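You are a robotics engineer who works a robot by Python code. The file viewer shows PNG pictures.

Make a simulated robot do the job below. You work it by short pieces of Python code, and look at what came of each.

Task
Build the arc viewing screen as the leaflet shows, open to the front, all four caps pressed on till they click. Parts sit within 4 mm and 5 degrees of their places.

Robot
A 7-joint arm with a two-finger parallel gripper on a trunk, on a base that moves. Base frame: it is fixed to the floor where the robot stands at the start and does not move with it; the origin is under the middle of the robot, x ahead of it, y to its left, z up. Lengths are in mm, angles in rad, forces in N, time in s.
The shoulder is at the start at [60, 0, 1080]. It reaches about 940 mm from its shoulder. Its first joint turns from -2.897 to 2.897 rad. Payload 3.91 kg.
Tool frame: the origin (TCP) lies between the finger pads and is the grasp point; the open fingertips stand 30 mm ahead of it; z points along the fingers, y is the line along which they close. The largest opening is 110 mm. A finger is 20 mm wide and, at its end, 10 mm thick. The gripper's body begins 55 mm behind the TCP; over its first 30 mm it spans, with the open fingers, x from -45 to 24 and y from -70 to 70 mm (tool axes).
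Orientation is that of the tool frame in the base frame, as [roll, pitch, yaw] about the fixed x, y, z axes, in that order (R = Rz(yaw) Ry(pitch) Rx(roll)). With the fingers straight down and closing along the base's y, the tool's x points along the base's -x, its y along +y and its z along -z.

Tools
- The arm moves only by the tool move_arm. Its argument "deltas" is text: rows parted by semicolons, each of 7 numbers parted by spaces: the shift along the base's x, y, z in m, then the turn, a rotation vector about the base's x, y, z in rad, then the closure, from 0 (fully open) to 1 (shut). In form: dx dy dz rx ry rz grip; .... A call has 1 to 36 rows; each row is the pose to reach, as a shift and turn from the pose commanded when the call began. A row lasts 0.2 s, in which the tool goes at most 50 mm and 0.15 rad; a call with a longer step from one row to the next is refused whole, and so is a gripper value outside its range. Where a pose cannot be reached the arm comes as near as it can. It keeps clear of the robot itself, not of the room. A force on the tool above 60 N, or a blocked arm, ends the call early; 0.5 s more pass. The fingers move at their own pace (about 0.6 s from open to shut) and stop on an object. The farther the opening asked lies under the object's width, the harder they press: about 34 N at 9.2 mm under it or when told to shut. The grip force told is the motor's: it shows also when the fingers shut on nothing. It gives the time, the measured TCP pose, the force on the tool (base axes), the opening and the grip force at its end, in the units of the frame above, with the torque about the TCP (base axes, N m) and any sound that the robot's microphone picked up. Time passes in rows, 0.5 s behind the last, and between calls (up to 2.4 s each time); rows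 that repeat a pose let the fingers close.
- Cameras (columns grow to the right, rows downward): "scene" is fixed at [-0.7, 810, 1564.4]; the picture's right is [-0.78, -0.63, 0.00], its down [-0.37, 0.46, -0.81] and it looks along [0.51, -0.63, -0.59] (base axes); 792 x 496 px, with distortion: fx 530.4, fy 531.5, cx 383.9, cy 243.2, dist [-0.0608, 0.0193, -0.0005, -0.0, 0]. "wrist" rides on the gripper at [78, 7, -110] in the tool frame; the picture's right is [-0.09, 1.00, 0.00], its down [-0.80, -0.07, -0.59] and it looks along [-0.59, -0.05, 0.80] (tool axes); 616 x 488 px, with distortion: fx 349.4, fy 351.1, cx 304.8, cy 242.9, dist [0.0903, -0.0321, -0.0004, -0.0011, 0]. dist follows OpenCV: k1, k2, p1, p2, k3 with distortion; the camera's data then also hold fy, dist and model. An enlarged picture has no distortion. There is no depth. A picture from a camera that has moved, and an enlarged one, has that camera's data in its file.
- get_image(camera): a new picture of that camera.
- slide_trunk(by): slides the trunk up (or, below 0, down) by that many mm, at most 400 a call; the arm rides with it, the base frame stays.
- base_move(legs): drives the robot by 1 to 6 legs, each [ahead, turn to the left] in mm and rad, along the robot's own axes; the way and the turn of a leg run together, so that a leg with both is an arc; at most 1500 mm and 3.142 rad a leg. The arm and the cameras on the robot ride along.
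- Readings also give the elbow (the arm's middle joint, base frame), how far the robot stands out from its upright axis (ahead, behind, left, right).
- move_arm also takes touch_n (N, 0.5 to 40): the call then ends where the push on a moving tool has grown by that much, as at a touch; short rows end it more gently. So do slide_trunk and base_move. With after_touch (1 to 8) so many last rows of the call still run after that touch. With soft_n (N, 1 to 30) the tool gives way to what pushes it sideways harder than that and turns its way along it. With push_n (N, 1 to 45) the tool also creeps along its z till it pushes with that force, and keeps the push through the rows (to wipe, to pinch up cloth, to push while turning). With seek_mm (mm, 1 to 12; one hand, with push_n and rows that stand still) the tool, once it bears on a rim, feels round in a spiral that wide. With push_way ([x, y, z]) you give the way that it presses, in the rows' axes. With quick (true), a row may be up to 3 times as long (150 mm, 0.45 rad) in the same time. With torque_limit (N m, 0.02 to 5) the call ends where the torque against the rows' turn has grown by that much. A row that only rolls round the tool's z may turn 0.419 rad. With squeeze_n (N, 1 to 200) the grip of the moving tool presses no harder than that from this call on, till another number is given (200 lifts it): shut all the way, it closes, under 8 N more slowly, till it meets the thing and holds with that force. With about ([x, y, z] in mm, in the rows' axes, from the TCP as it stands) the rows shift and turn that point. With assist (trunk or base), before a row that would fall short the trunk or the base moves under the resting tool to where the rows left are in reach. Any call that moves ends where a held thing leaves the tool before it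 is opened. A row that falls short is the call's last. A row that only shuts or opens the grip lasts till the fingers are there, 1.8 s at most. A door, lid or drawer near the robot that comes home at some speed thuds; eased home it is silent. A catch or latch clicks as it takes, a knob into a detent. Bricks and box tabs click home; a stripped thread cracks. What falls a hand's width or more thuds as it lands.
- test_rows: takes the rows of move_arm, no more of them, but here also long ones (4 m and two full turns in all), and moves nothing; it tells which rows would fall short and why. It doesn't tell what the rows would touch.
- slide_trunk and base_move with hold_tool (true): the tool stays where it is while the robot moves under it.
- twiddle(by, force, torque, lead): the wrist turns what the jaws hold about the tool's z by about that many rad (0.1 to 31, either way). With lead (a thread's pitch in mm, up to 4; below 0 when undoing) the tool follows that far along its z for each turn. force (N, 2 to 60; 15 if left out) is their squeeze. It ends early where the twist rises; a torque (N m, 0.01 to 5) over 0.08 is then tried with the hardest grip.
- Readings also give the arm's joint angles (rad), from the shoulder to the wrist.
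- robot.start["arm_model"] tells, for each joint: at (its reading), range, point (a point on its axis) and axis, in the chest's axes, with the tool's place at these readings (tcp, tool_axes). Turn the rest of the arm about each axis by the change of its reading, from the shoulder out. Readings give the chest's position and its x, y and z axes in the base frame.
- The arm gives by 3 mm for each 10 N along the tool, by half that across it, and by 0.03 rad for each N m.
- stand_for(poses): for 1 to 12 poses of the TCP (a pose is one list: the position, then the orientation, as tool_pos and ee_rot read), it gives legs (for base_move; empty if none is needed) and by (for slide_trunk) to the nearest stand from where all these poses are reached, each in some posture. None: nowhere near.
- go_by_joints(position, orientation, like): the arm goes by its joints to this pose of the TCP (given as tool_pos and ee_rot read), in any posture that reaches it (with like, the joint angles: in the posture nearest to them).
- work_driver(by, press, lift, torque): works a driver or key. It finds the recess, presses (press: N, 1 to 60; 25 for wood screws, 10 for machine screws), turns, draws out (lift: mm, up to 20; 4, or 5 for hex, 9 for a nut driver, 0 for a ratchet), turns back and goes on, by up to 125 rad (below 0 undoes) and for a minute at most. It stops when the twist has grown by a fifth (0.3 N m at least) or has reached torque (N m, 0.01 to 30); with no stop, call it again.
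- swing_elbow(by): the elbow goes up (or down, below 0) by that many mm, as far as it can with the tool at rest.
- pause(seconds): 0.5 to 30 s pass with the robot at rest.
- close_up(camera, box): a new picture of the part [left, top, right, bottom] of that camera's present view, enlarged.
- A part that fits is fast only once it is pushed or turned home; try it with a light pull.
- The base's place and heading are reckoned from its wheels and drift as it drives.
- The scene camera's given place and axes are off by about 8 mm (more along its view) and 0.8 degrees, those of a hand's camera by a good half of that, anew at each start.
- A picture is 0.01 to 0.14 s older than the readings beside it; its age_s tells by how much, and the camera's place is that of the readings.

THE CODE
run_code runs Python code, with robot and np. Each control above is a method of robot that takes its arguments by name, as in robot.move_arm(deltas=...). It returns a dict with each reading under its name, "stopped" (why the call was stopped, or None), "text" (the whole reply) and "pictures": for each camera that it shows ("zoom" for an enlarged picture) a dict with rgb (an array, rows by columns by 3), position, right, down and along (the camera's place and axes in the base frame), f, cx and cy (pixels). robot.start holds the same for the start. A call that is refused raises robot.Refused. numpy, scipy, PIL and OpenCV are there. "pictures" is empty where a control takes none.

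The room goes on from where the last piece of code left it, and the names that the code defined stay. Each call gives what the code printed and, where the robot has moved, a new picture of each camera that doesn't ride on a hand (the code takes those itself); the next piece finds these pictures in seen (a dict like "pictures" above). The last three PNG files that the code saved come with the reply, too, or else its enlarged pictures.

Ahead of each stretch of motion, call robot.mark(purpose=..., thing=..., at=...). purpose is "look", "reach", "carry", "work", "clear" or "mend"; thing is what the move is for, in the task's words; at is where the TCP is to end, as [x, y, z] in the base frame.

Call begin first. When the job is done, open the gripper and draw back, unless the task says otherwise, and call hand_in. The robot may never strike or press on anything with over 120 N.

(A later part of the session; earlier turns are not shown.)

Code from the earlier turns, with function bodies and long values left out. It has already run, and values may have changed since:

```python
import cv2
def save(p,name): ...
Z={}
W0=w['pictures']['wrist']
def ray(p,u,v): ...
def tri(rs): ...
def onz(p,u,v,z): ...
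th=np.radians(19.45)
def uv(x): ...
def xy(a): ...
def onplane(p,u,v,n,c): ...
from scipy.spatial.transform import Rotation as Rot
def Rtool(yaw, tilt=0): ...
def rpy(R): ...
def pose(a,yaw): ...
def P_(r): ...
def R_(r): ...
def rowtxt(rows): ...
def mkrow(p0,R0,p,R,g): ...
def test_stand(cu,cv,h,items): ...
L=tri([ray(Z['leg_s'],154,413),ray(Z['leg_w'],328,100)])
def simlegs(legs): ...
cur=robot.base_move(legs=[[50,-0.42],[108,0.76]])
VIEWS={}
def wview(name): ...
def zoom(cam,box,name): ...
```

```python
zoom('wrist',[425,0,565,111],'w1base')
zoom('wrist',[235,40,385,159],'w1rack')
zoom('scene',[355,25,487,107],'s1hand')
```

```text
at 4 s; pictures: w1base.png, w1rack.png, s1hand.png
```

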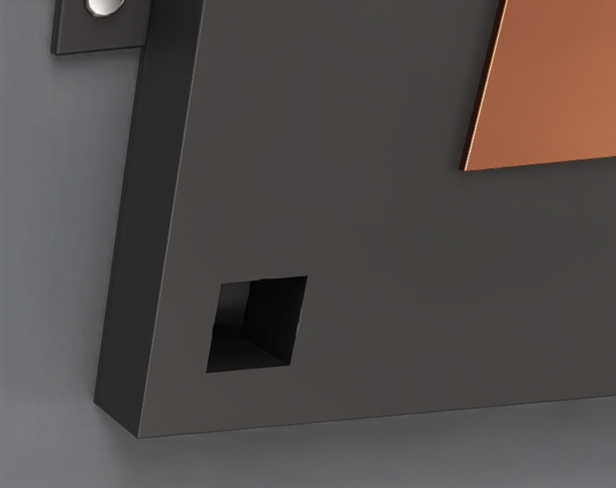

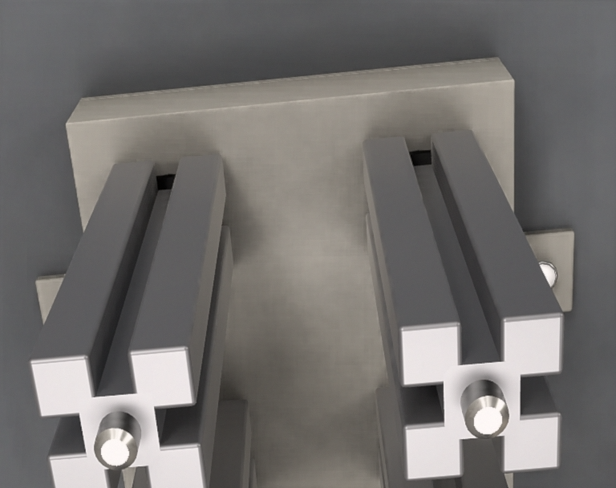

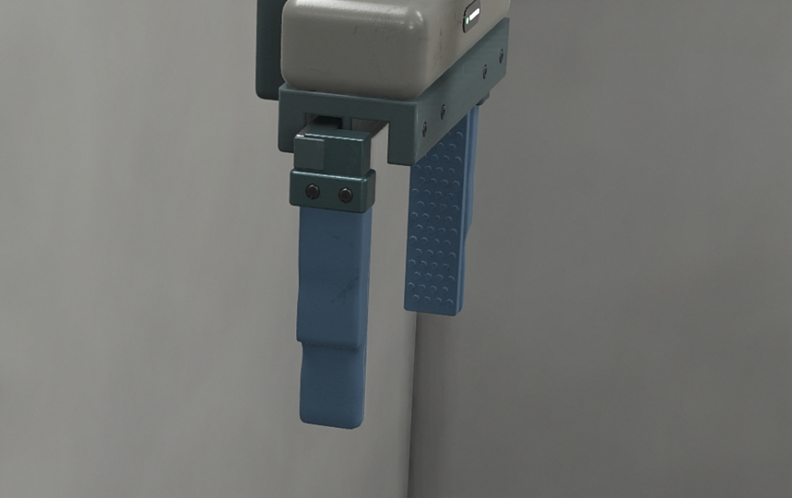

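```python
from scipy.optimize import least_squares
PR={}  # name:(prior,sigma)
def par(n,v,s): PR[n]=(v,s)
for i in range(3):
    par(f'st{i}',0,8 if i<2 else 12);par(f'sr{i}',0,0.012);par(f'wt{i}',0,3.5);par(f'wr{i}',0,0.007)
def addview(k,sp=(0.3,0.3,0.3),sr=(0.001,0.001,0.001)):
    for i in range(3): par(f'{k}t{i}',0,sp[i]);par(f'{k}r{i}',0,sr[i])
addview('v0',(5,5,0.7),(0.002,0.002,0.01)); addview('v1')
PV={}  # picture -> view key
for n in ['w0a','w0b']: PV[n]='v0'; Z[n]=dict(Z[n]); Z[n]['tp']=P_(robot.start);Z[n]['tR']=R_(robot.start);Z[n]['cam']='wrist'
for n in ['base','posts','pbot','ptop','caps','hand','corner','panels','pan1','pan2','leaf']: Z[n]=dict(Z[n]);Z[n]['cam']='scene';Z[n]['tp']=P_(robot.start);Z[n]['tR']=R_(robot.start);PV[n]='v0'
for n in ['w1posts','w1fR','w1fL','w1base','w1rack','s1hand']: PV[n]='v1'
par('bu',524,20);par('bv',24.5,20);par('by',0,0.05);par('bz',897,10);par('tz',861,10)
par('bhu',95,1);par('bhv',135,1);par('hu',70,0.3);par('hv',110,0.3);par('hh',10.7,1)
par('ru',624,20);par('rv',-275,20);par('ry',0,0.05);par('rz',897,10);par('rh',60,1);par('ptz',1056,10);par('ph',15,0.3);par('pin',10,2)
PN={'a':(-1,1),'b':(1,1),'c':(-1,-1),'d':(1,-1)}
for k,(su,sv) in PN.items(): par('pu'+k,624+35*su,20);par('pv'+k,-275+35*sv,20);par('py'+k,0,0.05)
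par('fw',10,0.5);par('fd',0,0.5);par('fe',0,0.5)
def rot2(a,x,y): return np.array([np.cos(a)*x-np.sin(a)*y,np.sin(a)*x+np.cos(a)*y])
def loc(cu,cv,a,x,y,z): q=rot2(a,x,y); return xy([cu+q[0],cv+q[1],z])
def Bc(su,sv,top=True): return lambda m,T: loc(m['bu'],m['bv'],m['by'],su*m['bhu'],sv*m['bhv'],m['bz'] if top else m['tz'])
def Hc(su,sv,a=0,b=0): return lambda m,T: loc(m['bu'],m['bv'],m['by'],su*m['hu']+a*m['hh'],sv*m['hv']+b*m['hh'],m['bz'])
def Rc(su,sv,top=True): return lambda m,T: loc(m['ru'],m['rv'],m['ry'],su*m['rh'],sv*m['rh'],m['rz'] if top else m['tz'])
def Pc(k,a,b): return lambda m,T: loc(m['pu'+k],m['pv'+k],m['py'+k],a*m['ph'],b*m['ph'],m['ptz']+(m['pin'] if a==0 and b==0 else 0))
def Fc(sx,sy,gap): return lambda m,T: T[0]+T[1]@np.array([sx*m['fw'],sy*(gap/2+m['fd']),30+m['fe']])
def vec(m,k): return np.array([m[k+'0'],m[k+'1'],m[k+'2']])
def rv2R(v): return cv2.Rodrigues(np.array(v,float))[0]
def campose(p,m,vk=None):
    Rg=np.column_stack([p['right'],p['down'],p['along']]); pg=np.array(p['position'],float)
    c='s' if p['cam']=='scene' else 'w'
    Rc_=Rg@rv2R(vec(m,c+'r')); pc=pg+Rg@vec(m,c+'t')
    tp,tR=p['tp'],p['tR']
    if vk is not None and vk+'t0' in m:
        dR=rv2R(vec(m,vk+'r'));dt=vec(m,vk+'t')
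        if c=='w': pc=tp+dt+dR@(pc-tp);Rc_=dR@Rc_
        tp=tp+dt;tR=dR@tR
    return pc,Rc_,(tp,tR)
def proj(p,cp,X):
    q=(np.asarray(X)-cp[0])@cp[1]
    return np.stack([p['f']*q[...,0]/q[...,2]+p['cx'],p['f']*q[...,1]/q[...,2]+p['cy']],-1)
OBS=[]
def ob(pic,u,v,fn,s=1.5): OBS.append((pic,np.array([u,v],float),fn,s))
ob('base',601,97,Bc(-1,-1));ob('base',300,33,Bc(1,-1));ob('base',468,417,Bc(-1,1));ob('base',464,467,Bc(-1,1,False))
ob('base',549,111,Hc(-1,-1));ob('base',322.5,63,Hc(1,-1));ob('base',433,369.5,Hc(-1,1));ob('base',172,302,Hc(1,1))
ob('pbot',655,121,Rc(-1,-1),2);ob('pbot',528,335,Rc(-1,1),2);ob('pbot',114,253,Rc(1,1),2);ob('pbot',526,444,Rc(-1,1,False),2);ob('pbot',117,362,Rc(1,1,False),2)
for k,(u,v) in dict(a=(481,212),b=(229,174),c=(562,106),d=(319,70)).items(): ob('ptop',u,v,Pc(k,0,0),2)
ob('w0a',449,119,Bc(-1,-1));ob('w0a',469,439,Bc(1,-1));ob('w0a',507,148,Hc(-1,-1));ob('w0a',512.5,390.5,Hc(1,-1));ob('w0a',413,108,Bc(-1,-1,False));ob('w0a',438,413,Bc(1,-1,False))
ob('w0b',147,207,Rc(-1,-1),2);ob('w0b',131,149,Rc(-1,-1,False),2)
ob('w1base',138,438,Bc(1,-1));ob('w1base',94,402,Bc(1,-1,False))
for (a,b),(u,v) in {(-1,-1):(221,283),(-1,1):(308,276),(1,1):(290,365),(1,-1):(206,373)}.items(): ob('w1base',u,v,Hc(1,-1,a,b))
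ob('w1rack',66,123,Rc(-1,-1));ob('w1rack',514,79,Rc(-1,1));ob('w1rack',81,98,Rc(-1,-1,False));ob('w1rack',498,57,Rc(-1,1,False))
cs=[(-1,-1),(-1,1),(1,1),(1,-1),(0,0)]
for k,pts in dict(a=[(394,45),(546,31),(542,177),(400,187),(476,131)],c=[(49,76),(196,62),(214,204),(74,214),(128,162)],b=[(407,350),(539,340),(537,451),(412,459),(477,425)],d=[(107,374),(234,364),(248,472),(126,479),(175,448)]).items():
    for (a,b),(u,v) in zip(cs,pts): ob('w1posts',u,v,Pc(k,a,b),1.0)
ob('w1fR',336,110,Fc(1,-1,109.9),3);ob('w1fR',411,334,Fc(-1,-1,109.9),3);ob('w1fL',217,143,Fc(1,1,109.9),3);ob('w1fL',186,383,Fc(-1,1,109.9),3)
ob('s1hand',404,311,Fc(-1,-1,109.9),2);ob('s1hand',457,316,Fc(1,-1,109.9),2)
ob('hand',335,381,Fc(-1,-1,109.9),2);ob('hand',374,390,Fc(1,-1,109.9),2)
M={}
def solve(verbose=True):
    global M
    ks=list(PR); x0=np.array([(M.get(k,PR[k][0])-PR[k][0])/PR[k][1] for k in ks])
    mu=np.array([PR[k][0] for k in ks]);sg=np.array([PR[k][1] for k in ks])
    def res(x):
        m=dict(zip(ks,mu+sg*x));cps={};r=[x]
        for pic,px,fn,s in OBS:
            if pic is None: r.append(np.atleast_1d(fn(m))/s);continue
            if pic not in cps: cps[pic]=campose(Z[pic],m,PV.get(pic))
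            r.append((proj(Z[pic],cps[pic],fn(m,cps[pic][2]))-px)/s)
        return np.concatenate(r)
    s=least_squares(res,x0,method='lm'); M=dict(zip(ks,mu+sg*s.x))
    global SD
    SD=dict(zip(ks,sg*np.sqrt(np.diag(np.linalg.inv(s.jac.T@s.jac)))))
    print('cost',s.cost,len(OBS))
    for pic,px,fn,sig in OBS:
        if pic is None: continue
        cp=campose(Z[pic],M,PV.get(pic));e=proj(Z[pic],cp,fn(M,cp[2]))-px
        if np.linalg.norm(e)/sig>1.8: print('  big',pic,px,e)
def show(*ks): print('; '.join(f'{k} {M[k]:.4f}±{SD[k]:.4f}' if PR[k][1]<0.2 else f'{k} {M[k]:.2f}±{SD[k]:.2f}' for k in ks))
solve(); show(*PR)
```

```text
cost 17.44050205157778 63
st0 -9.03±3.69; sr0 0.0008±0.0029; wt0 4.01±0.64; wr0 0.0019±0.0027; st1 3.67±3.23; sr1 0.0031±0.0031; wt1 4.77±0.55; wr1 0.0031±0.0035; st2 -1.74±3.83; sr2 -0.0007±0.0024; wt2 1.12±1.05; wr2 -0.0082±0.0018; v0t0 -0.03±1.05; v0r0 0.0005±0.0018; v0t1 0.15±1.32; v0r1 -0.0002±0.0017; v0t2 0.07±0.55; v0r2 -0.0078±0.0027; v1t0 -0.01±0.30; v1r0 -0.0003±0.0010; v1t1 -0.02±0.30; v1r1 0.0001±0.0010; v1t2 -0.00±0.29; v1r2 0.0003±0.0010; bu 528.29±1.22; bv 29.09±1.31; by -0.0021±0.0034; bz 895.10±1.36; tz 859.68±1.49; bhu 94.78±0.34; bhv 134.56±0.38; hu 70.08±0.24; hv 109.95±0.27; hh 10.23±0.13; ru 627.54±0.92; rv -270.86±1.08; ry -0.0019±0.0034; rz 895.12±1.38; rh 59.75±0.23; ptz 1055.00±0.96; ph 14.64±0.07; pin 10.19±0.25; pua 593.23±0.53; pva -236.63±0.54; pya -0.0053±0.0053; pub 661.09±0.65; pvb -236.69±0.63; pyb -0.0021±0.0063; puc 593.14±0.52; pvc -304.41±0.53; pyc -0.0071±0.0054; pud 661.08±0.65; pvd -304.68±0.63; pyd -0.0079±0.0064; fw 9.70±0.13; fd 0.50±0.35; fe 0.01±0.49
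at 4 s; pictures: none, as the robot has not moved
```

```python
CMD=dict(p=P_(cur),R=R_(cur),g=0.0)
def G(gap): return float(np.clip(1-gap/110,0,1))
def yaw_of(R): return np.arctan2(-R[1,0],-R[0,0])
def brief(r):
    e=Rot.from_matrix(R_(r)@CMD['R'].T).as_rotvec()
    print('t',r['time_s'],'uv',uv(P_(r)),'err',uv(P_(r)-CMD['p']),'rot err mrad',uv(e)*1000,'yaw-th %.4f'%(yaw_of(R_(r))-th),'F',uv(np.array(r['wrist_force'])),'T',uv(np.array(r['torque'])),'gap',r['finger_gap'],r['grip_force'],'stop',r['stopped'],'chest',r['chest position'])
    std=('time_s','tool_pos','ee_rot','wrist_force','torque:','finger_gap','grip_force','joint angles','elbow','trunk travel','robot x','stands out','chest')
    for l in r['text'].split('\n'):
        if not l.startswith(std): print('   >',l)
def send(poses,**kw):
    global cur
    rows=[mkrow(CMD['p'],CMD['R'],p,R,g) for p,R,g in poses]
    cur=robot.move_arm(deltas=rowtxt(rows),**kw)
    CMD.update(p=np.array(poses[-1][0],float),R=poses[-1][1],g=poses[-1][2])
    brief(cur)
    if cur['stopped'] or 'push_n' in kw or 'soft_n' in kw: CMD['p']=P_(cur)
    return cur
def plan(wps,R=None,g=None,vmax=42,acc=14,blend=25,rspan=(0,1),gspan=(0,1),vend=None):
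    pts=[CMD['p']]+[xy(np.array(a,float)) for a in wps]
    bl=[blend]*len(pts) if np.isscalar(blend) else [0]+list(blend)
    dense=[pts[0]]
    for i in range(1,len(pts)-1):
        a,b,c=pts[i-1],pts[i],pts[i+1];la,lc=np.linalg.norm(b-a),np.linalg.norm(c-b)
        r0=min(bl[i],la*(0.9 if i==1 else 0.5));r1=min(bl[i],lc*(0.9 if i==len(pts)-2 else 0.5))
        s,e=b-(b-a)/la*r0,b+(c-b)/lc*r1
        dense+=[(1-t)**2*s+2*t*(1-t)*b+t*t*e for t in np.linspace(0,1,12)]
    dense.append(pts[-1]);dense=np.array(dense)
    S=np.r_[0,np.cumsum(np.linalg.norm(np.diff(dense,axis=0),axis=1))];Lh=S[-1]
    R=CMD['R'] if R is None else R;g=CMD['g'] if g is None else g
    rv=Rot.from_matrix(R@CMD['R'].T).as_rotvec()
    ramp=lambda f,sp: np.clip((f-sp[0])/(sp[1]-sp[0]),0,1)
    for n in range(1,37):
        i=np.arange(n);vs=np.minimum(vmax,acc*np.minimum(i+0.7,n-1-i+0.5))
        if vs.sum()<Lh: continue
        fr=np.cumsum(vs)/vs.sum()
        if np.max(np.diff(np.r_[0,ramp(fr,rspan)]))*np.linalg.norm(rv)<0.147: break
    else: raise Exception('too long')
    return [(np.array([np.interp(f*Lh,S,dense[:,k]) for k in range(3)]),rv2R(rv*ramp(f,rspan))@CMD['R'],float(CMD['g']+(g-CMD['g'])*ramp(f,gspan))) for f in fr]
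def go(wps,R=None,g=None,opts={},**kw): return send(plan(wps,R,g,**kw),**opts)
def mark(purpose,thing,a): robot.mark(purpose=purpose,thing=thing,at=[float(x) for x in xy(np.array(a,float))])
def pix(cam,X):
    p=dict(robot.get_image(camera=cam)['pictures'][cam]);p.update(cam=cam,tp=P_(cur),tR=R_(cur))
    cp=campose(p,M);q=(np.atleast_2d(X)-cp[0])@cp[1]
    K=np.array([[p['f'],0,p['cx']],[0,p['fy'],p['cy']],[0,0,1]])
    return cv2.projectPoints(q,np.zeros(3),np.zeros(3),K,np.array(p['dist'],float))[0][:,0]
def zat(cam,a,k,name,vk=None):
    W_,H_=(616,488) if cam=='wrist' else (792,496)
    c=pix(cam,xy(np.array(a,float)))[0];w_,h_=W_/k,H_/k
    l=np.clip(c[0]-w_/2,0,W_-w_);t=np.clip(c[1]-h_/2,0,H_-h_)
    p=zoom(cam,[l,t,l+w_,t+h_],name)
    if vk: PV[name]=vk
    return p
def pred(name,fn):
    cp=campose(Z[name],M,PV.get(name));return proj(Z[name],cp,fn(M,cp[2]) if callable(fn) else xy(np.array(fn,float)))
def cray(name,u,v):
    p=Z[name];cp=campose(p,M,PV.get(name));d=cp[1]@np.array([(u-p['cx'])/p['f'],(v-p['cy'])/p['f'],1]);return cp[0],d/np.linalg.norm(d)
def hit(name,u,v,ax,c):
    o,d=cray(name,u,v);o,d=uv(o),uv(d);return o+d*(c-o[ax])/d[ax]
mark('reach','post',[M['pua'],M['pva'],1040])
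go([[M['pua'],M['pva'],1150],[M['pua'],M['pva'],1102]],R=Rtool(th-0.003),g=G(48),blend=40)
addview('v2')
wview('w2')
zat('wrist',[627,-270,1055],2.0,'w2posts','v2')
zat('scene',[593,-237,1070],6,'s2','v2')
for k in 'abcd': print(k,[pred('w2posts',Pc(k,a,b)) for a,b in cs])
```

```text
t 5.4 uv [ 594.06 -235.87 1100.8 ] err [ 0.83  0.76 -1.2 ] rot err mrad [ 3.58 -4.01  0.13] yaw-th -0.0029 F [-0.04 -0.41  0.  ] T [-0.   -0.03  0.01] gap 47.8 0.2 stop None chest [155.8, -15.1, 1081.5]
   > joints allow a turn about the tool's z of: [3.491, -2.618]
a [array([342.25,  65.58]), array([468.95,  55.88]), array([474.12, 168.36]), array([359.5 , 176.25]), array([410.32, 138.51])]
b [array([378.64, 293.4 ]), array([480.44, 286.97]), array([484.07, 360.67]), array([390.21, 366.1 ]), array([433.47, 352.05])]
c [array([57.79, 88.39]), array([179.45,  79.29]), array([211.73, 187.43]), array([101.24, 194.85]), array([124.02, 159.94])]
d [array([148.24, 308.05]), array([246.8, 302.3]), array([267.95, 373.66]), array([176.87, 378.53]), array([201.67, 365.96])]
at 5 s; pictures: scene, w2.png, w2posts.png, s2.png
```

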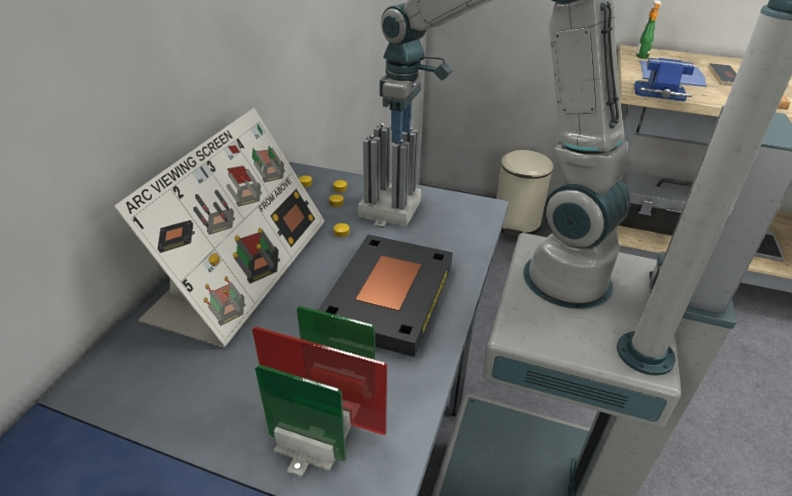

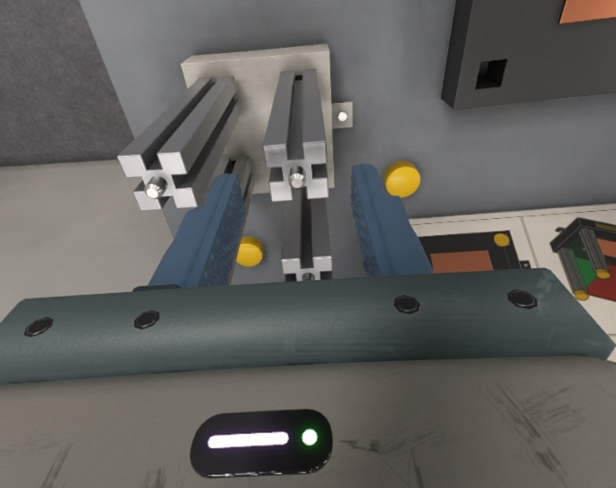

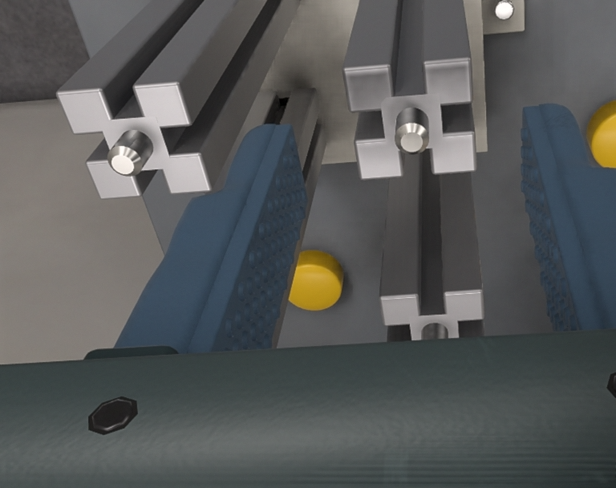

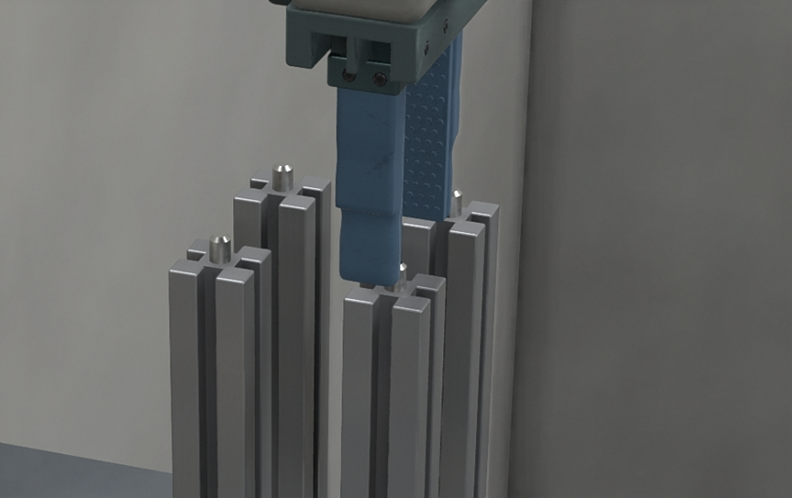

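```python
def Rcam(p): 
    u_,s_,v_=np.linalg.svd(np.column_stack([p['right'],p['down'],p['along']]));return u_@v_
for nm,p,tp,tR in [('w0',W0,P_(robot.start),R_(robot.start)),('w1',VIEWS['w1'],VIEWS['w1']['tp'],VIEWS['w1']['tR']),('w1b',Z['w1posts'],VIEWS['w1']['tp'],VIEWS['w1']['tR']),('w2',VIEWS['w2'],P_(cur),R_(cur))]:
    print(nm,tR.T@(p['position']-tp),Rot.from_matrix(tR.T@Rcam(p)).as_rotvec()*1000)
r=robot.get_image(camera='wrist');print(r.keys());p=r['pictures']['wrist'];print(p['position'],VIEWS['w2']['position'],Z['w2posts']['position'],p['along']*1000,VIEWS['w2']['along']*1000)
zat('wrist',[598,-81,895],4.5,'w2base','v2')
zat('wrist',[580,-271,895],3.3,'w2rack','v2')
zat('wrist',[593,-237,1060],3.3,'w2f','v2')
```

```text
w0 [  78.11    5.39 -109.23] [-483.32 -526.25 1597.5 ]
w1 [  78.62    6.55 -108.42] [-483.23 -528.35 1597.12]
w1b [  78.62    6.55 -108.42] [-483.23 -528.35 1597.12]
w2 [  79.32    6.49 -111.6 ] [-478.22 -529.56 1597.66]
dict_keys(['stopped', 'text', 'taken', 'pictures'])
[ 561.4  -45.2 1212.1] [ 561.4  -45.2 1212.1] [ 561.4  -45.2 1212.1] [ 579.3  145.8 -801.9] [ 579.3  145.8 -801.9]
at 5 s; pictures: w2base.png, w2rack.png, w2f.png
```

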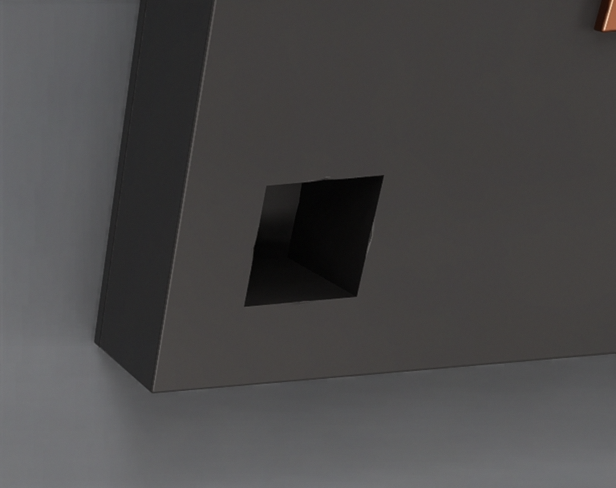

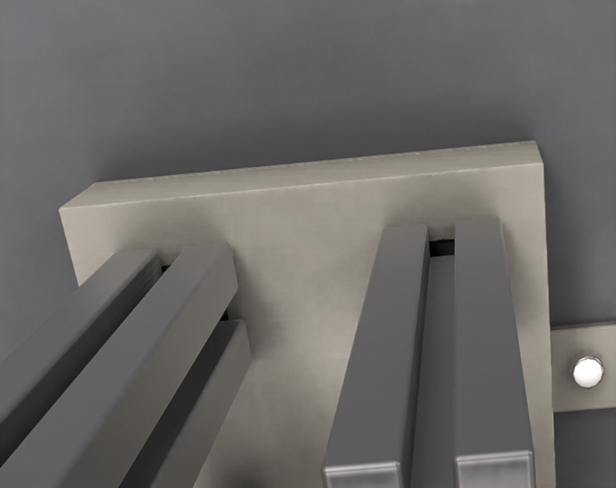

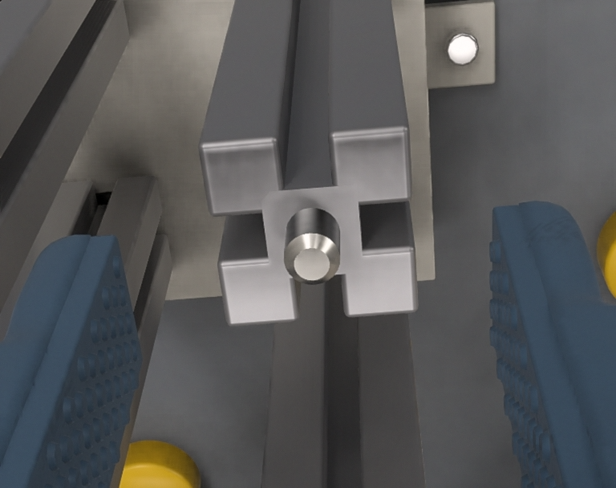

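```python
MT=np.array([78.4,6.6,-109.8]);MR=rv2R(np.array([-482.5,-527.8,1597.4])/1000)
def fixpics(names,wp,tp,tR):
    R2=Rcam(wp)@MR.T;p2=np.array(wp['position'])-R2@MT
    Ra=rv2R(Rot.from_matrix(R2@tR.T).as_rotvec()/2)@tR;pa=(tp+p2)/2
    for n in names:
        p=Z[n];p['tp']=pa;p['tR']=Ra
        if p['cam']=='wrist':
            C=Ra@MR;p.update(position=pa+Ra@MT,right=C[:,0],down=C[:,1],along=C[:,2])
    return pa,Ra,p2,R2
fixpics([n for n in PV if PV[n]=='v0'],W0,P_(robot.start),R_(robot.start))
fixpics([n for n in PV if PV[n]=='v1'],VIEWS['w1'],VIEWS['w1']['tp'],VIEWS['w1']['tR'])
fixpics([n for n in PV if PV[n]=='v2'],VIEWS['w2'],P_(cur),R_(cur))
def addview(k,sp=(0.6,0.6,0.6),sr=(0.0015,0.0015,0.0015)):
    for i in range(3): par(f'{k}t{i}',0,sp[i]);par(f'{k}r{i}',0,sr[i])
addview('v1');addview('v2')
VK='v2';VC={'v2':dict(CMD)}
def newview(k,keep=True):
    global VK
    VK=k;addview(k);VC[k]=dict(CMD)
    p=dict(robot.get_image(camera='wrist')['pictures']['wrist']);VIEWS[k]=p
    if keep: save(p,k+'.png')
    pa,Ra,p2,R2=fixpics([],p,P_(cur),R_(cur))
    print(k,'cam-derived minus cmd',uv(p2-CMD['p']),uv(Rot.from_matrix(R2@CMD['R'].T).as_rotvec())*1000)
def zz(cam,a,k,name):
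    p=zat(cam,a,k,name,VK);fixpics([name],VIEWS[VK],P_(cur),R_(cur));return p
def toolat(name):
    T=campose(Z[name],M,PV.get(name))[2];return uv(T[0]),uv(Rot.from_matrix(T[1]@Rtool(th).T).as_rotvec())*1000
ob('w2base',153,392,Bc(1,-1));ob('w2base',95,343,Bc(1,-1,False))
for (a,b),(u,v) in {(-1,-1):(267,186),(-1,1):(384,175),(1,1):(357,296),(1,-1):(244.5,306)}.items(): ob('w2base',u,v,Hc(1,-1,a,b))
ob('w2rack',59,208,Rc(-1,-1));ob('w2rack',544,163,Rc(-1,1));ob('w2rack',94,183,Rc(-1,-1,False));ob('w2rack',536,140,Rc(-1,1,False))
for (a,b),(u,v) in zip(cs,[(200,143),(409,126),(418,312),(228,325),(311,264)]): ob('w2f',u,v,Pc('a',a,b),1.2)
for (a,b),(u,v) in zip(cs,[(56,91),(178,82),(212,190),(101,198),(122,164)]): ob('w2posts',u,v,Pc('c',a,b),1.0)
ob('w2posts',381,296,Pc('b',-1,-1),1.2);ob('w2posts',483,289,Pc('b',-1,1),1.2)
ob('w2f',118,236,Fc(1,-1,47.9),2);ob('w2f',493,207,Fc(1,1,47.9),2)
solve();show(*[k for k in PR if not k.startswith('v')]);print(toolat('w2f'),uv(CMD['p']))
```

```text
cost 25.42167842234498 87
st0 -7.26±3.49; sr0 0.0007±0.0028; wt0 3.70±0.48; wr0 0.0015±0.0024; st1 4.18±3.05; sr1 0.0016±0.0029; wt1 3.92±0.50; wr1 0.0044±0.0027; st2 -2.57±3.56; sr2 -0.0019±0.0021; wt2 1.56±0.82; wr2 -0.0077±0.0017; bu 527.74±1.01; bv 29.48±1.01; by -0.0001±0.0032; bz 894.72±1.23; tz 859.36±1.34; bhu 94.82±0.31; bhv 134.66±0.34; hu 70.06±0.23; hv 109.96±0.26; hh 10.22±0.08; ru 627.62±0.79; rv -270.38±0.78; ry -0.0004±0.0029; rz 894.76±1.26; rh 59.81±0.20; ptz 1054.51±0.89; ph 14.68±0.06; pin 10.39±0.20; pua 593.26±0.53; pva -236.25±0.47; pya -0.0040±0.0039; pub 661.19±0.63; pvb -236.18±0.52; pyb -0.0020±0.0059; puc 593.21±0.54; pvc -304.16±0.50; pyc -0.0038±0.0044; pud 661.28±0.64; pvd -304.31±0.55; pyd -0.0066±0.0064; fw 9.69±0.11; fd 0.69±0.23; fe -0.01±0.49
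(array([ 593.26, -236.53, 1101.55]), array([ 2.51, -2.75, -4.43])) [ 593.23 -236.63 1102.  ]
at 5 s; pictures: none, as the robot has not moved
```

```python
print('hole depth',hit('w2base',290,256,0,M['bu']+70+10.2))
mark('reach','post',[593.3,-236.3,1040])
ps=plan([[593.3,-236.3,1040]]); ps.append((ps[-1][0],ps[-1][1],1.0))
send(ps)
newview('v3')
zz('scene',[593,-237,1000],4,'s3')
```

```text
hole depth [607.94 -69.83 862.8 ]
t 7.2 uv [ 593.34 -237.32 1038.3 ] err [ 0.04 -1.02 -1.7 ] rot err mrad [ 5.58 -4.02  0.14] yaw-th -0.0029 F [ 0.57 -0.2   0.5 ] T [ 0.05 -0.01  0.  ] gap 29.6 33.8 stop None chest [155.9, -15.2, 1081.4]
   > joints allow a turn about the tool's z of: [4.363, -2.793]
v3 cam-derived minus cmd [-1.25 -1.85 -1.31] [ 4.23 -4.05 -0.7 ]
at 7 s; pictures: scene, v3.png, s3.png
```

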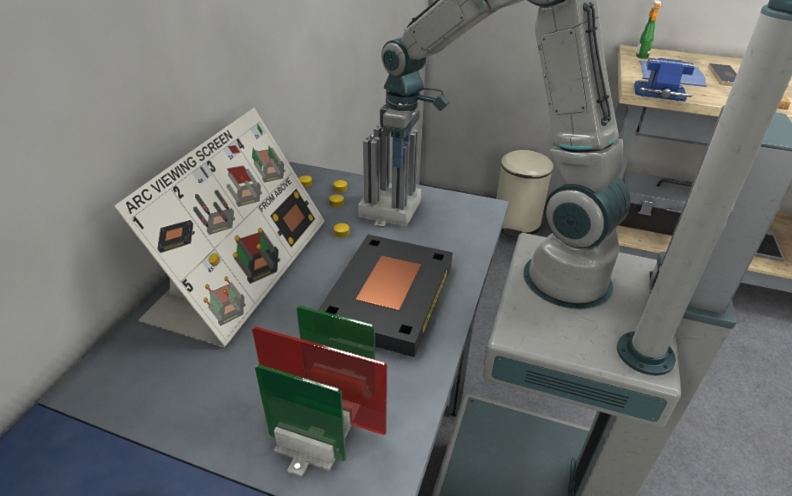

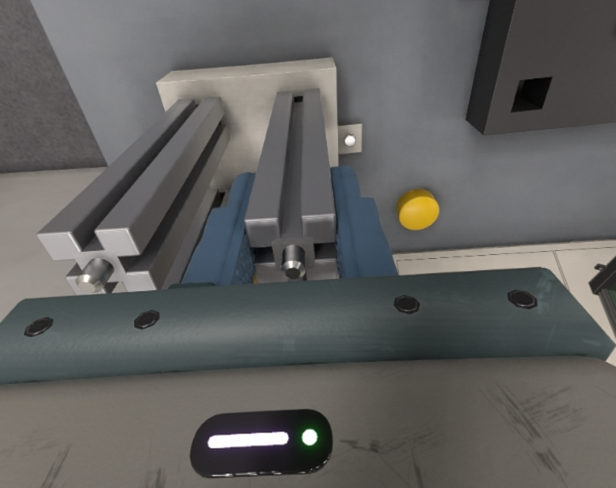

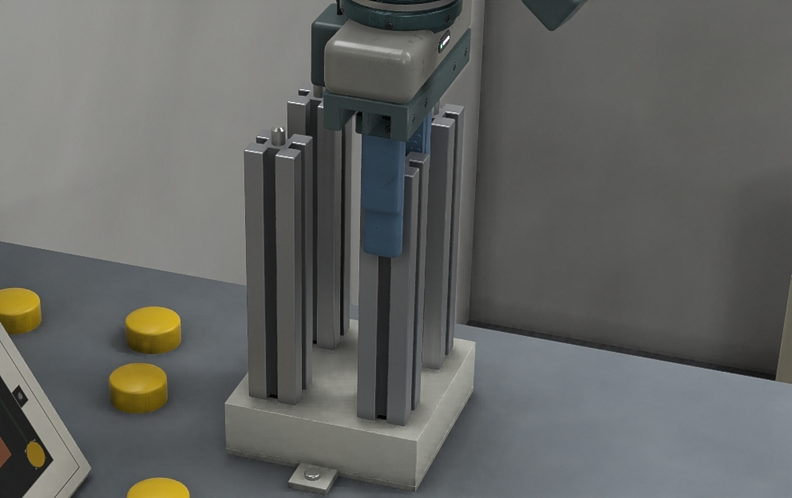

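```python
zz('wrist',[578,-236,1010],2.2,'w3post')
def hole(su,sv): return uv(Hc(su,sv)(M,None))
h=hole(-1,1);print(h)
mark('carry','post',[h[0],h[1],1040])
go([[593.3,-236.3,1115],[h[0],h[1],1115],[h[0],h[1],1080]],blend=[35,30])
newview('v4')
zz('wrist',[h[0],h[1],900],6,'w4h')
zz('scene',[h[0],h[1],915],9,'s4h')
for n in ['w4h','s4h']: print([pred(n,Hc(-1,1,a,b)) for a,b in cs])
```

```text
[457.7  139.45 894.72]
t 10.6 uv [ 457.01  138.53 1079.7 ] err [-0.69 -0.93 -0.3 ] rot err mrad [ 3.58 -4.01  0.13] yaw-th -0.0029 F [ 0.39  0.5  -1.5 ] T [ 0.03  0.01 -0.01] gap 29.6 34.3 stop None chest [155.9, -15.0, 1081.5]
   > joints allow a turn about the tool's z of: [2.269, -3.665]
v4 cam-derived minus cmd [-0.23 -0.29 -0.45] [ 3.04 -2.12 -1.25]
[array([227.63, 154.57]), array([383.04, 140.54]), array([393.68, 300.61]), array([244.78, 313.51]), array([312.3 , 229.04])]
[array([458.27, 304.37]), array([426.93, 376.31]), array([325.99, 350.15]), array([358.82, 279.07]), array([392.49, 327.14])]
at 11 s; pictures: scene, v4.png, w4h.png, s4h.png
```

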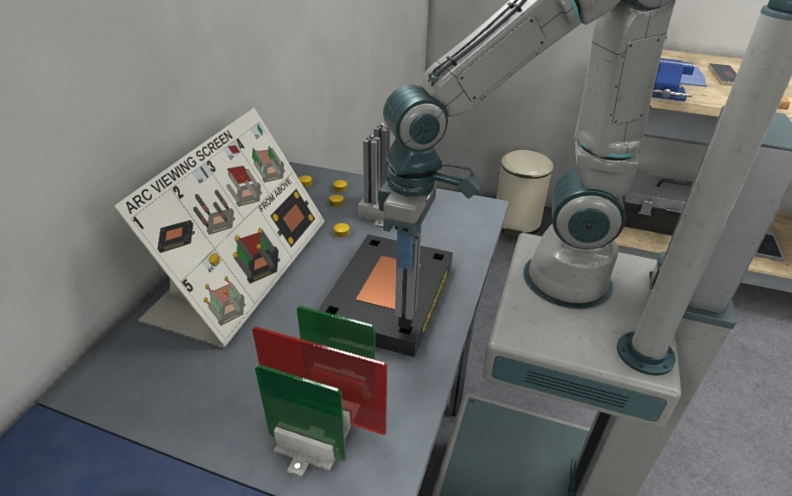

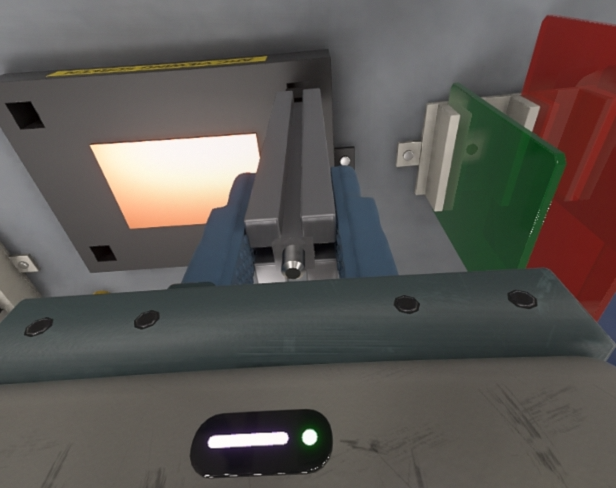

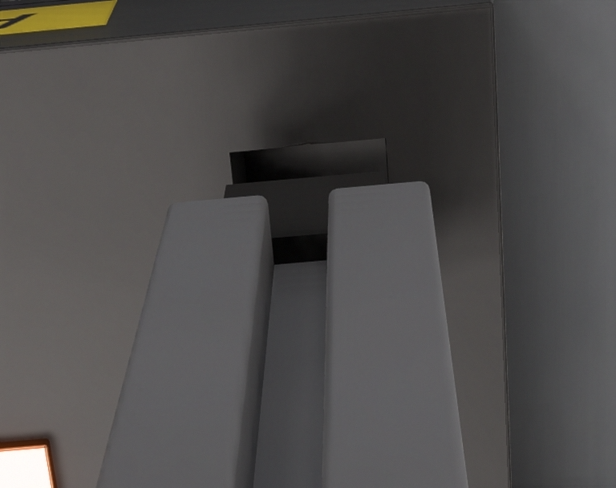

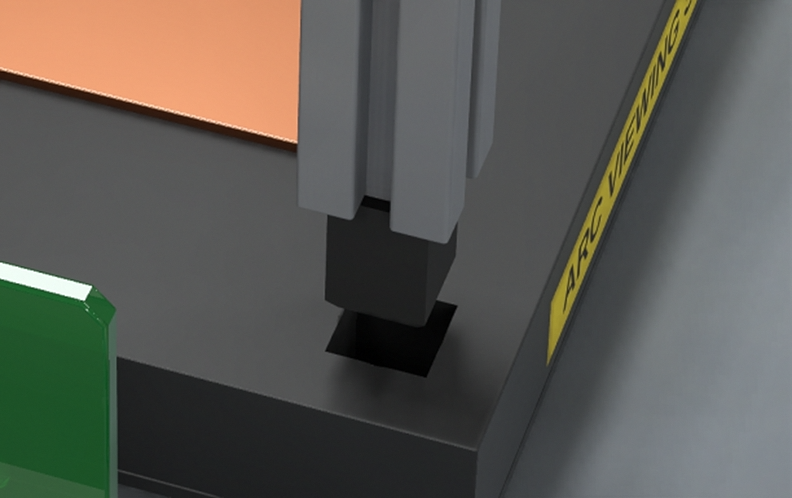

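```python
def tr(*a):
    x,e=tri([cray(*t) for t in a]);return uv(x),e
print('hole c',tr(('w4h',230,153),('s4h',457,306)),tr(('w4h',386,138.5),('s4h',426,377)))
print('peg c',tr(('w4h',225,185),('s4h',456,256)),tr(('w4h',388,171),('s4h',426,324)))
zz('wrist',[458,-80,895],4,'w4fr')
zz('wrist',[598,-80,895],5,'w4br')
zz('wrist',[528,290,960],2,'w4pan')
for n,s in [('w4fr',(-1,-1)),('w4br',(1,-1))]: print([pred(n,Hc(*s,a,b)) for a,b in cs],pred(n,Bc(*s)))
```

```text
hole c (array([447.49, 129.56, 894.48]), [0.12, 0.12]) (array([447.38, 150.08, 894.85]), [0.14, 0.14])
peg c (array([448.28, 129.34, 907.62]), [0.07, 0.07]) (array([447.99, 149.99, 908.95]), [0.01, 0.01])
[array([ 32.46, 200.8 ]), array([131.01, 191.9 ]), array([183.06, 293.38]), array([ 88.33, 301.58]), array([109.2 , 247.97])] [-81.75 130.36]
[array([234.14, 206.06]), array([329.15, 199.4 ]), array([367.95, 275.06]), array([275.86, 281.31]), array([302.04, 241.07])] [240.37 336.25]
at 11 s; pictures: w4fr.png, w4br.png, w4pan.png
```

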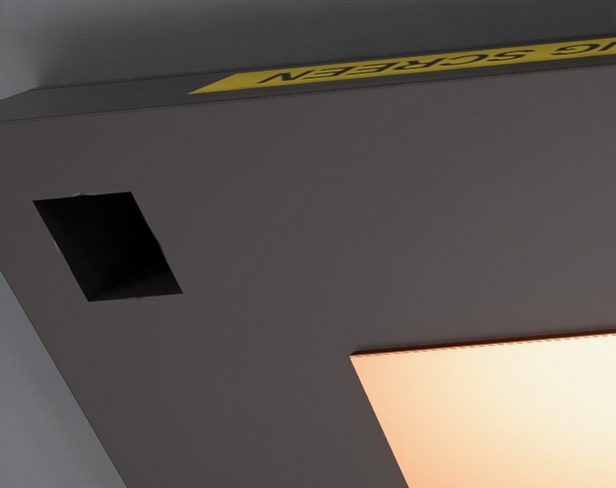

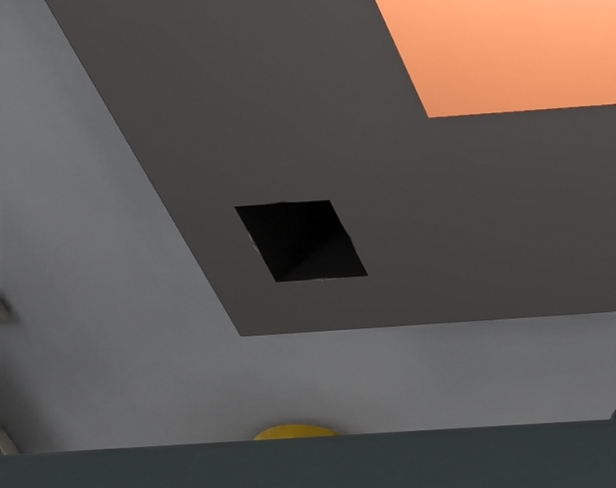

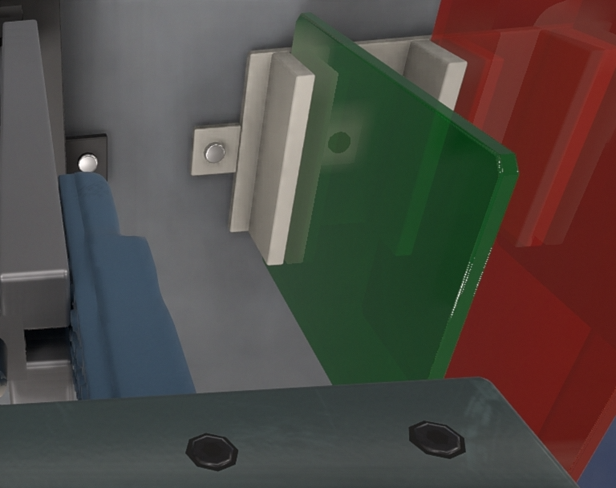

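```python
for (a,b),(u,v) in zip(cs,[(32.5,200.5),(131,192),(183.5,294),(88,302)]): ob('w4fr',u,v,Hc(-1,-1,a,b))
for (a,b),(u,v) in zip(cs,[(234,206.5),(330,200),(368,275.5),(275.5,282)]): ob('w4br',u,v,Hc(1,-1,a,b))
ob('w4br',240,336,Bc(1,-1));ob('w4h',230,153,Hc(-1,1,-1,-1));ob('w4h',386,138.5,Hc(-1,1,-1,1))
ob('s4h',457,306,Hc(-1,1,-1,-1));ob('s4h',426,377,Hc(-1,1,-1,1));ob('s4h',325,351,Hc(-1,1,1,1))
c=uv(CMD['p'])+[-0.5,0.15,0]
mark('work','post',[c[0],c[1],1038])
send([(xy([c[0],c[1],z_]),CMD['R'],1.0) for z_ in np.linspace(1075,1035,9)],touch_n=15)
newview('v5',False)
zz('scene',[h[0],h[1],915],9,'s5h');
```

```text
t 13.3 uv [ 456.76  139.04 1040.4 ] err [-0.43 -0.57  5.4 ] rot err mrad [ 3.58 -5.01  0.14] yaw-th -0.0029 F [ 0.47 -0.17  1.2 ] T [-0.05 -0.03  0.05] gap 29.6 34.5 stop stopped in row 9: the force on the tool changed by as much as was asked; the commanded pose now lies on the row's line, as far along as the tool got chest [155.9, -15.1, 1081.3]
   > joints allow a turn about the tool's z of: [2.269, -3.665]
   > stopped in row 9: the force on the tool changed by as much as was asked; the commanded pose now lies on the row's line, as far along as the tool got
v5 cam-derived minus cmd [-0.46 -0.17 -1.6 ] [ 1.66 -3.96  0.23]
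at 13 s; pictures: scene, s5h.png
```

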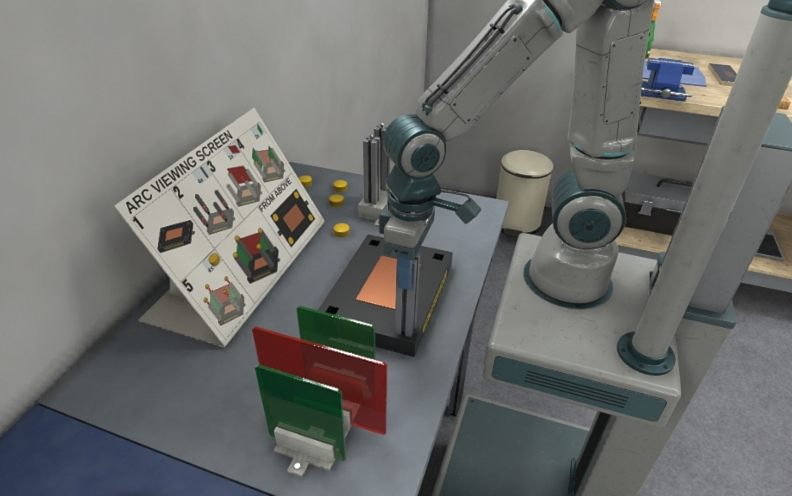

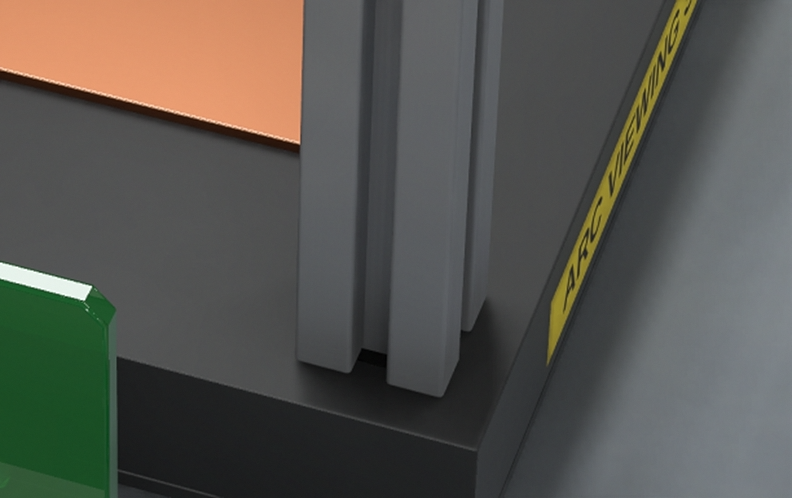

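```python
print(pred('s5h',[h[0]-14.7,h[1]+14.7,h[2]]),pred('s5h',[h[0]+14.7,h[1]+14.7,h[2]]),hit('s5h',443,398,1,h[1]+15))
CMD['p']=xy([c[0],c[1],1040.3])
def at(a,g=None): return (xy(np.array(a,float)),CMD['R'],CMD['g'] if g is None else g)
mark('work','post',[c[0],c[1],1040])
send([at([c[0],c[1],z_]) for z_ in (1037,1034,1033)])
send([at([c[0],c[1],z_]) for z_ in (1038,1042)])
newview('v5b',False)
zz('scene',[h[0],h[1],915],9,'s5h');
```

```text
[442.32 398.25] [296.58 360.34] [442.76 154.45 895.13]
t 14.1 uv [ 456.77  139.36 1040.3 ] err [-0.43 -0.25  7.3 ] rot err mrad [ 1.58 -5.    0.13] yaw-th -0.0029 F [-0.84 -0.87 21.1 ] T [-0.12  0.17  0.03] gap 29.6 34.2 stop None chest [155.3, -15.8, 1081.8]
   > joints allow a turn about the tool's z of: [2.269, -3.665]
t 14.9 uv [ 457.92  138.42 1041.  ] err [ 0.73 -1.19 -1.  ] rot err mrad [ 5.58 -3.02 -1.87] yaw-th -0.0049 F [-0.67 -0.08 -1.9 ] T [ 0.07 -0.01  0.04] gap 29.6 34.1 stop None chest [155.8, -15.0, 1081.2]
   > joints allow a turn about the tool's z of: [2.269, -3.665]
v5b cam-derived minus cmd [ 1.65 -1.19 -2.01] [ 3.08 -2.71 -0.88]
at 15 s; pictures: scene, s5h.png
```

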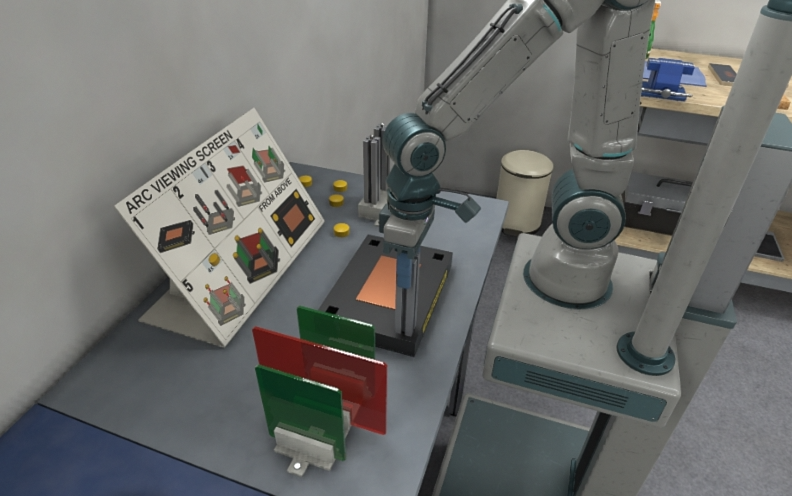

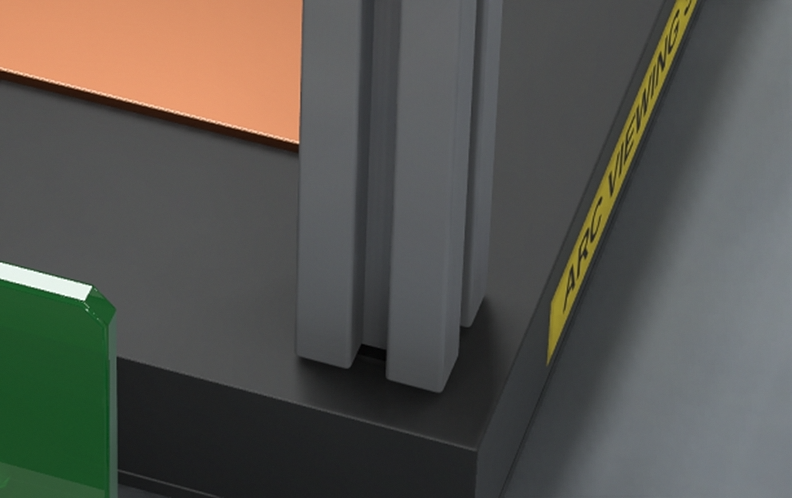

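```python
solve();show('bu','bv','by','bz','hu','hv','pub','pvb','puc','pvc','pud','pvd','ptz')
mark('work','post',[c[0],c[1],1040])
send([at([c[0],c[1],1037])])
mark('clear','post',[c[0],c[1],1125])
pb=[M['pub'],M['pvb']]
def with_prefix(pre,wps,**kw):
    old=dict(CMD);CMD.update(p=pre[-1][0],R=pre[-1][1],g=pre[-1][2])
    try: ps=plan(wps,**kw)
    finally: CMD.update(old)
    return pre+ps
send(with_prefix([at([c[0],c[1],1039.5],G(48))],[[c[0],c[1],1115]],acc=20))
mark('reach','post',pb+[1040])
go([[c[0]+20,c[1]-35,1135],pb+[1135],pb+[1102]],blend=30)
newview('v6')
zz('wrist',pb+[1060],3.3,'w6f');print([pred('w6f',Pc('b',a,b)) for a,b in cs])
zz('scene',[h[0],h[1],975],3,'s6');
```

```text
cost 26.633678604421057 101
  big w1posts [477. 425.] [1.53 0.95]
bu 527.56±0.60; bv 29.79±0.61; by 0.0004±0.0017; bz 894.73±0.95; hu 70.03±0.14; hv 110.07±0.19; pub 661.14±0.56; pvb -236.07±0.46; puc 593.18±0.52; pvc -304.07±0.46; pud 661.23±0.59; pvd -304.19±0.50; ptz 1054.47±0.82
t 15.5 uv [ 457.03  139.48 1038.6 ] err [-0.17 -0.13  1.6 ] rot err mrad [ 4.58 -4.01  0.14] yaw-th -0.0029 F [0.17 0.79 9.2 ] T [-0.07  0.05  0.04] gap 29.6 33.9 stop None chest [155.7, -15.2, 1081.6]
   > joints allow a turn about the tool's z of: [2.269, -3.665]
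t 17.0 uv [ 457.63  137.89 1115.5 ] err [ 0.43 -1.72  0.5 ] rot err mrad [ 0.59 -1.   -2.87] yaw-th -0.0059 F [ 0.63 -0.33  0.  ] T [0.   0.03 0.04] gap 48.1 0.0 stop None chest [155.8, -15.1, 1081.4]
   > joints allow a turn about the tool's z of: [2.443, -3.665]
t 20.2 uv [ 661.39 -236.21 1100.8 ] err [ 0.25 -0.14 -1.2 ] rot err mrad [ 0.6   1.   -2.87] yaw-th -0.0059 F [-0.62 -0.84  0.6 ] T [ 0.    0.   -0.01] gap 48.1 0.2 stop None chest [155.9, -15.2, 1081.5]
   > joints allow a turn about the tool's z of: [4.189, -3.491]
v6 cam-derived minus cmd [-1.63 -0.51 -1.56] [1.36 0.61 0.7 ]
[array([192.42, 131.48]), array([402.1 , 114.73]), array([410.78, 299.88]), array([221.21, 313.56]), array([305.51, 252.3 ])]
at 20 s; pictures: scene, v6.png, w6f.png, s6.png
```

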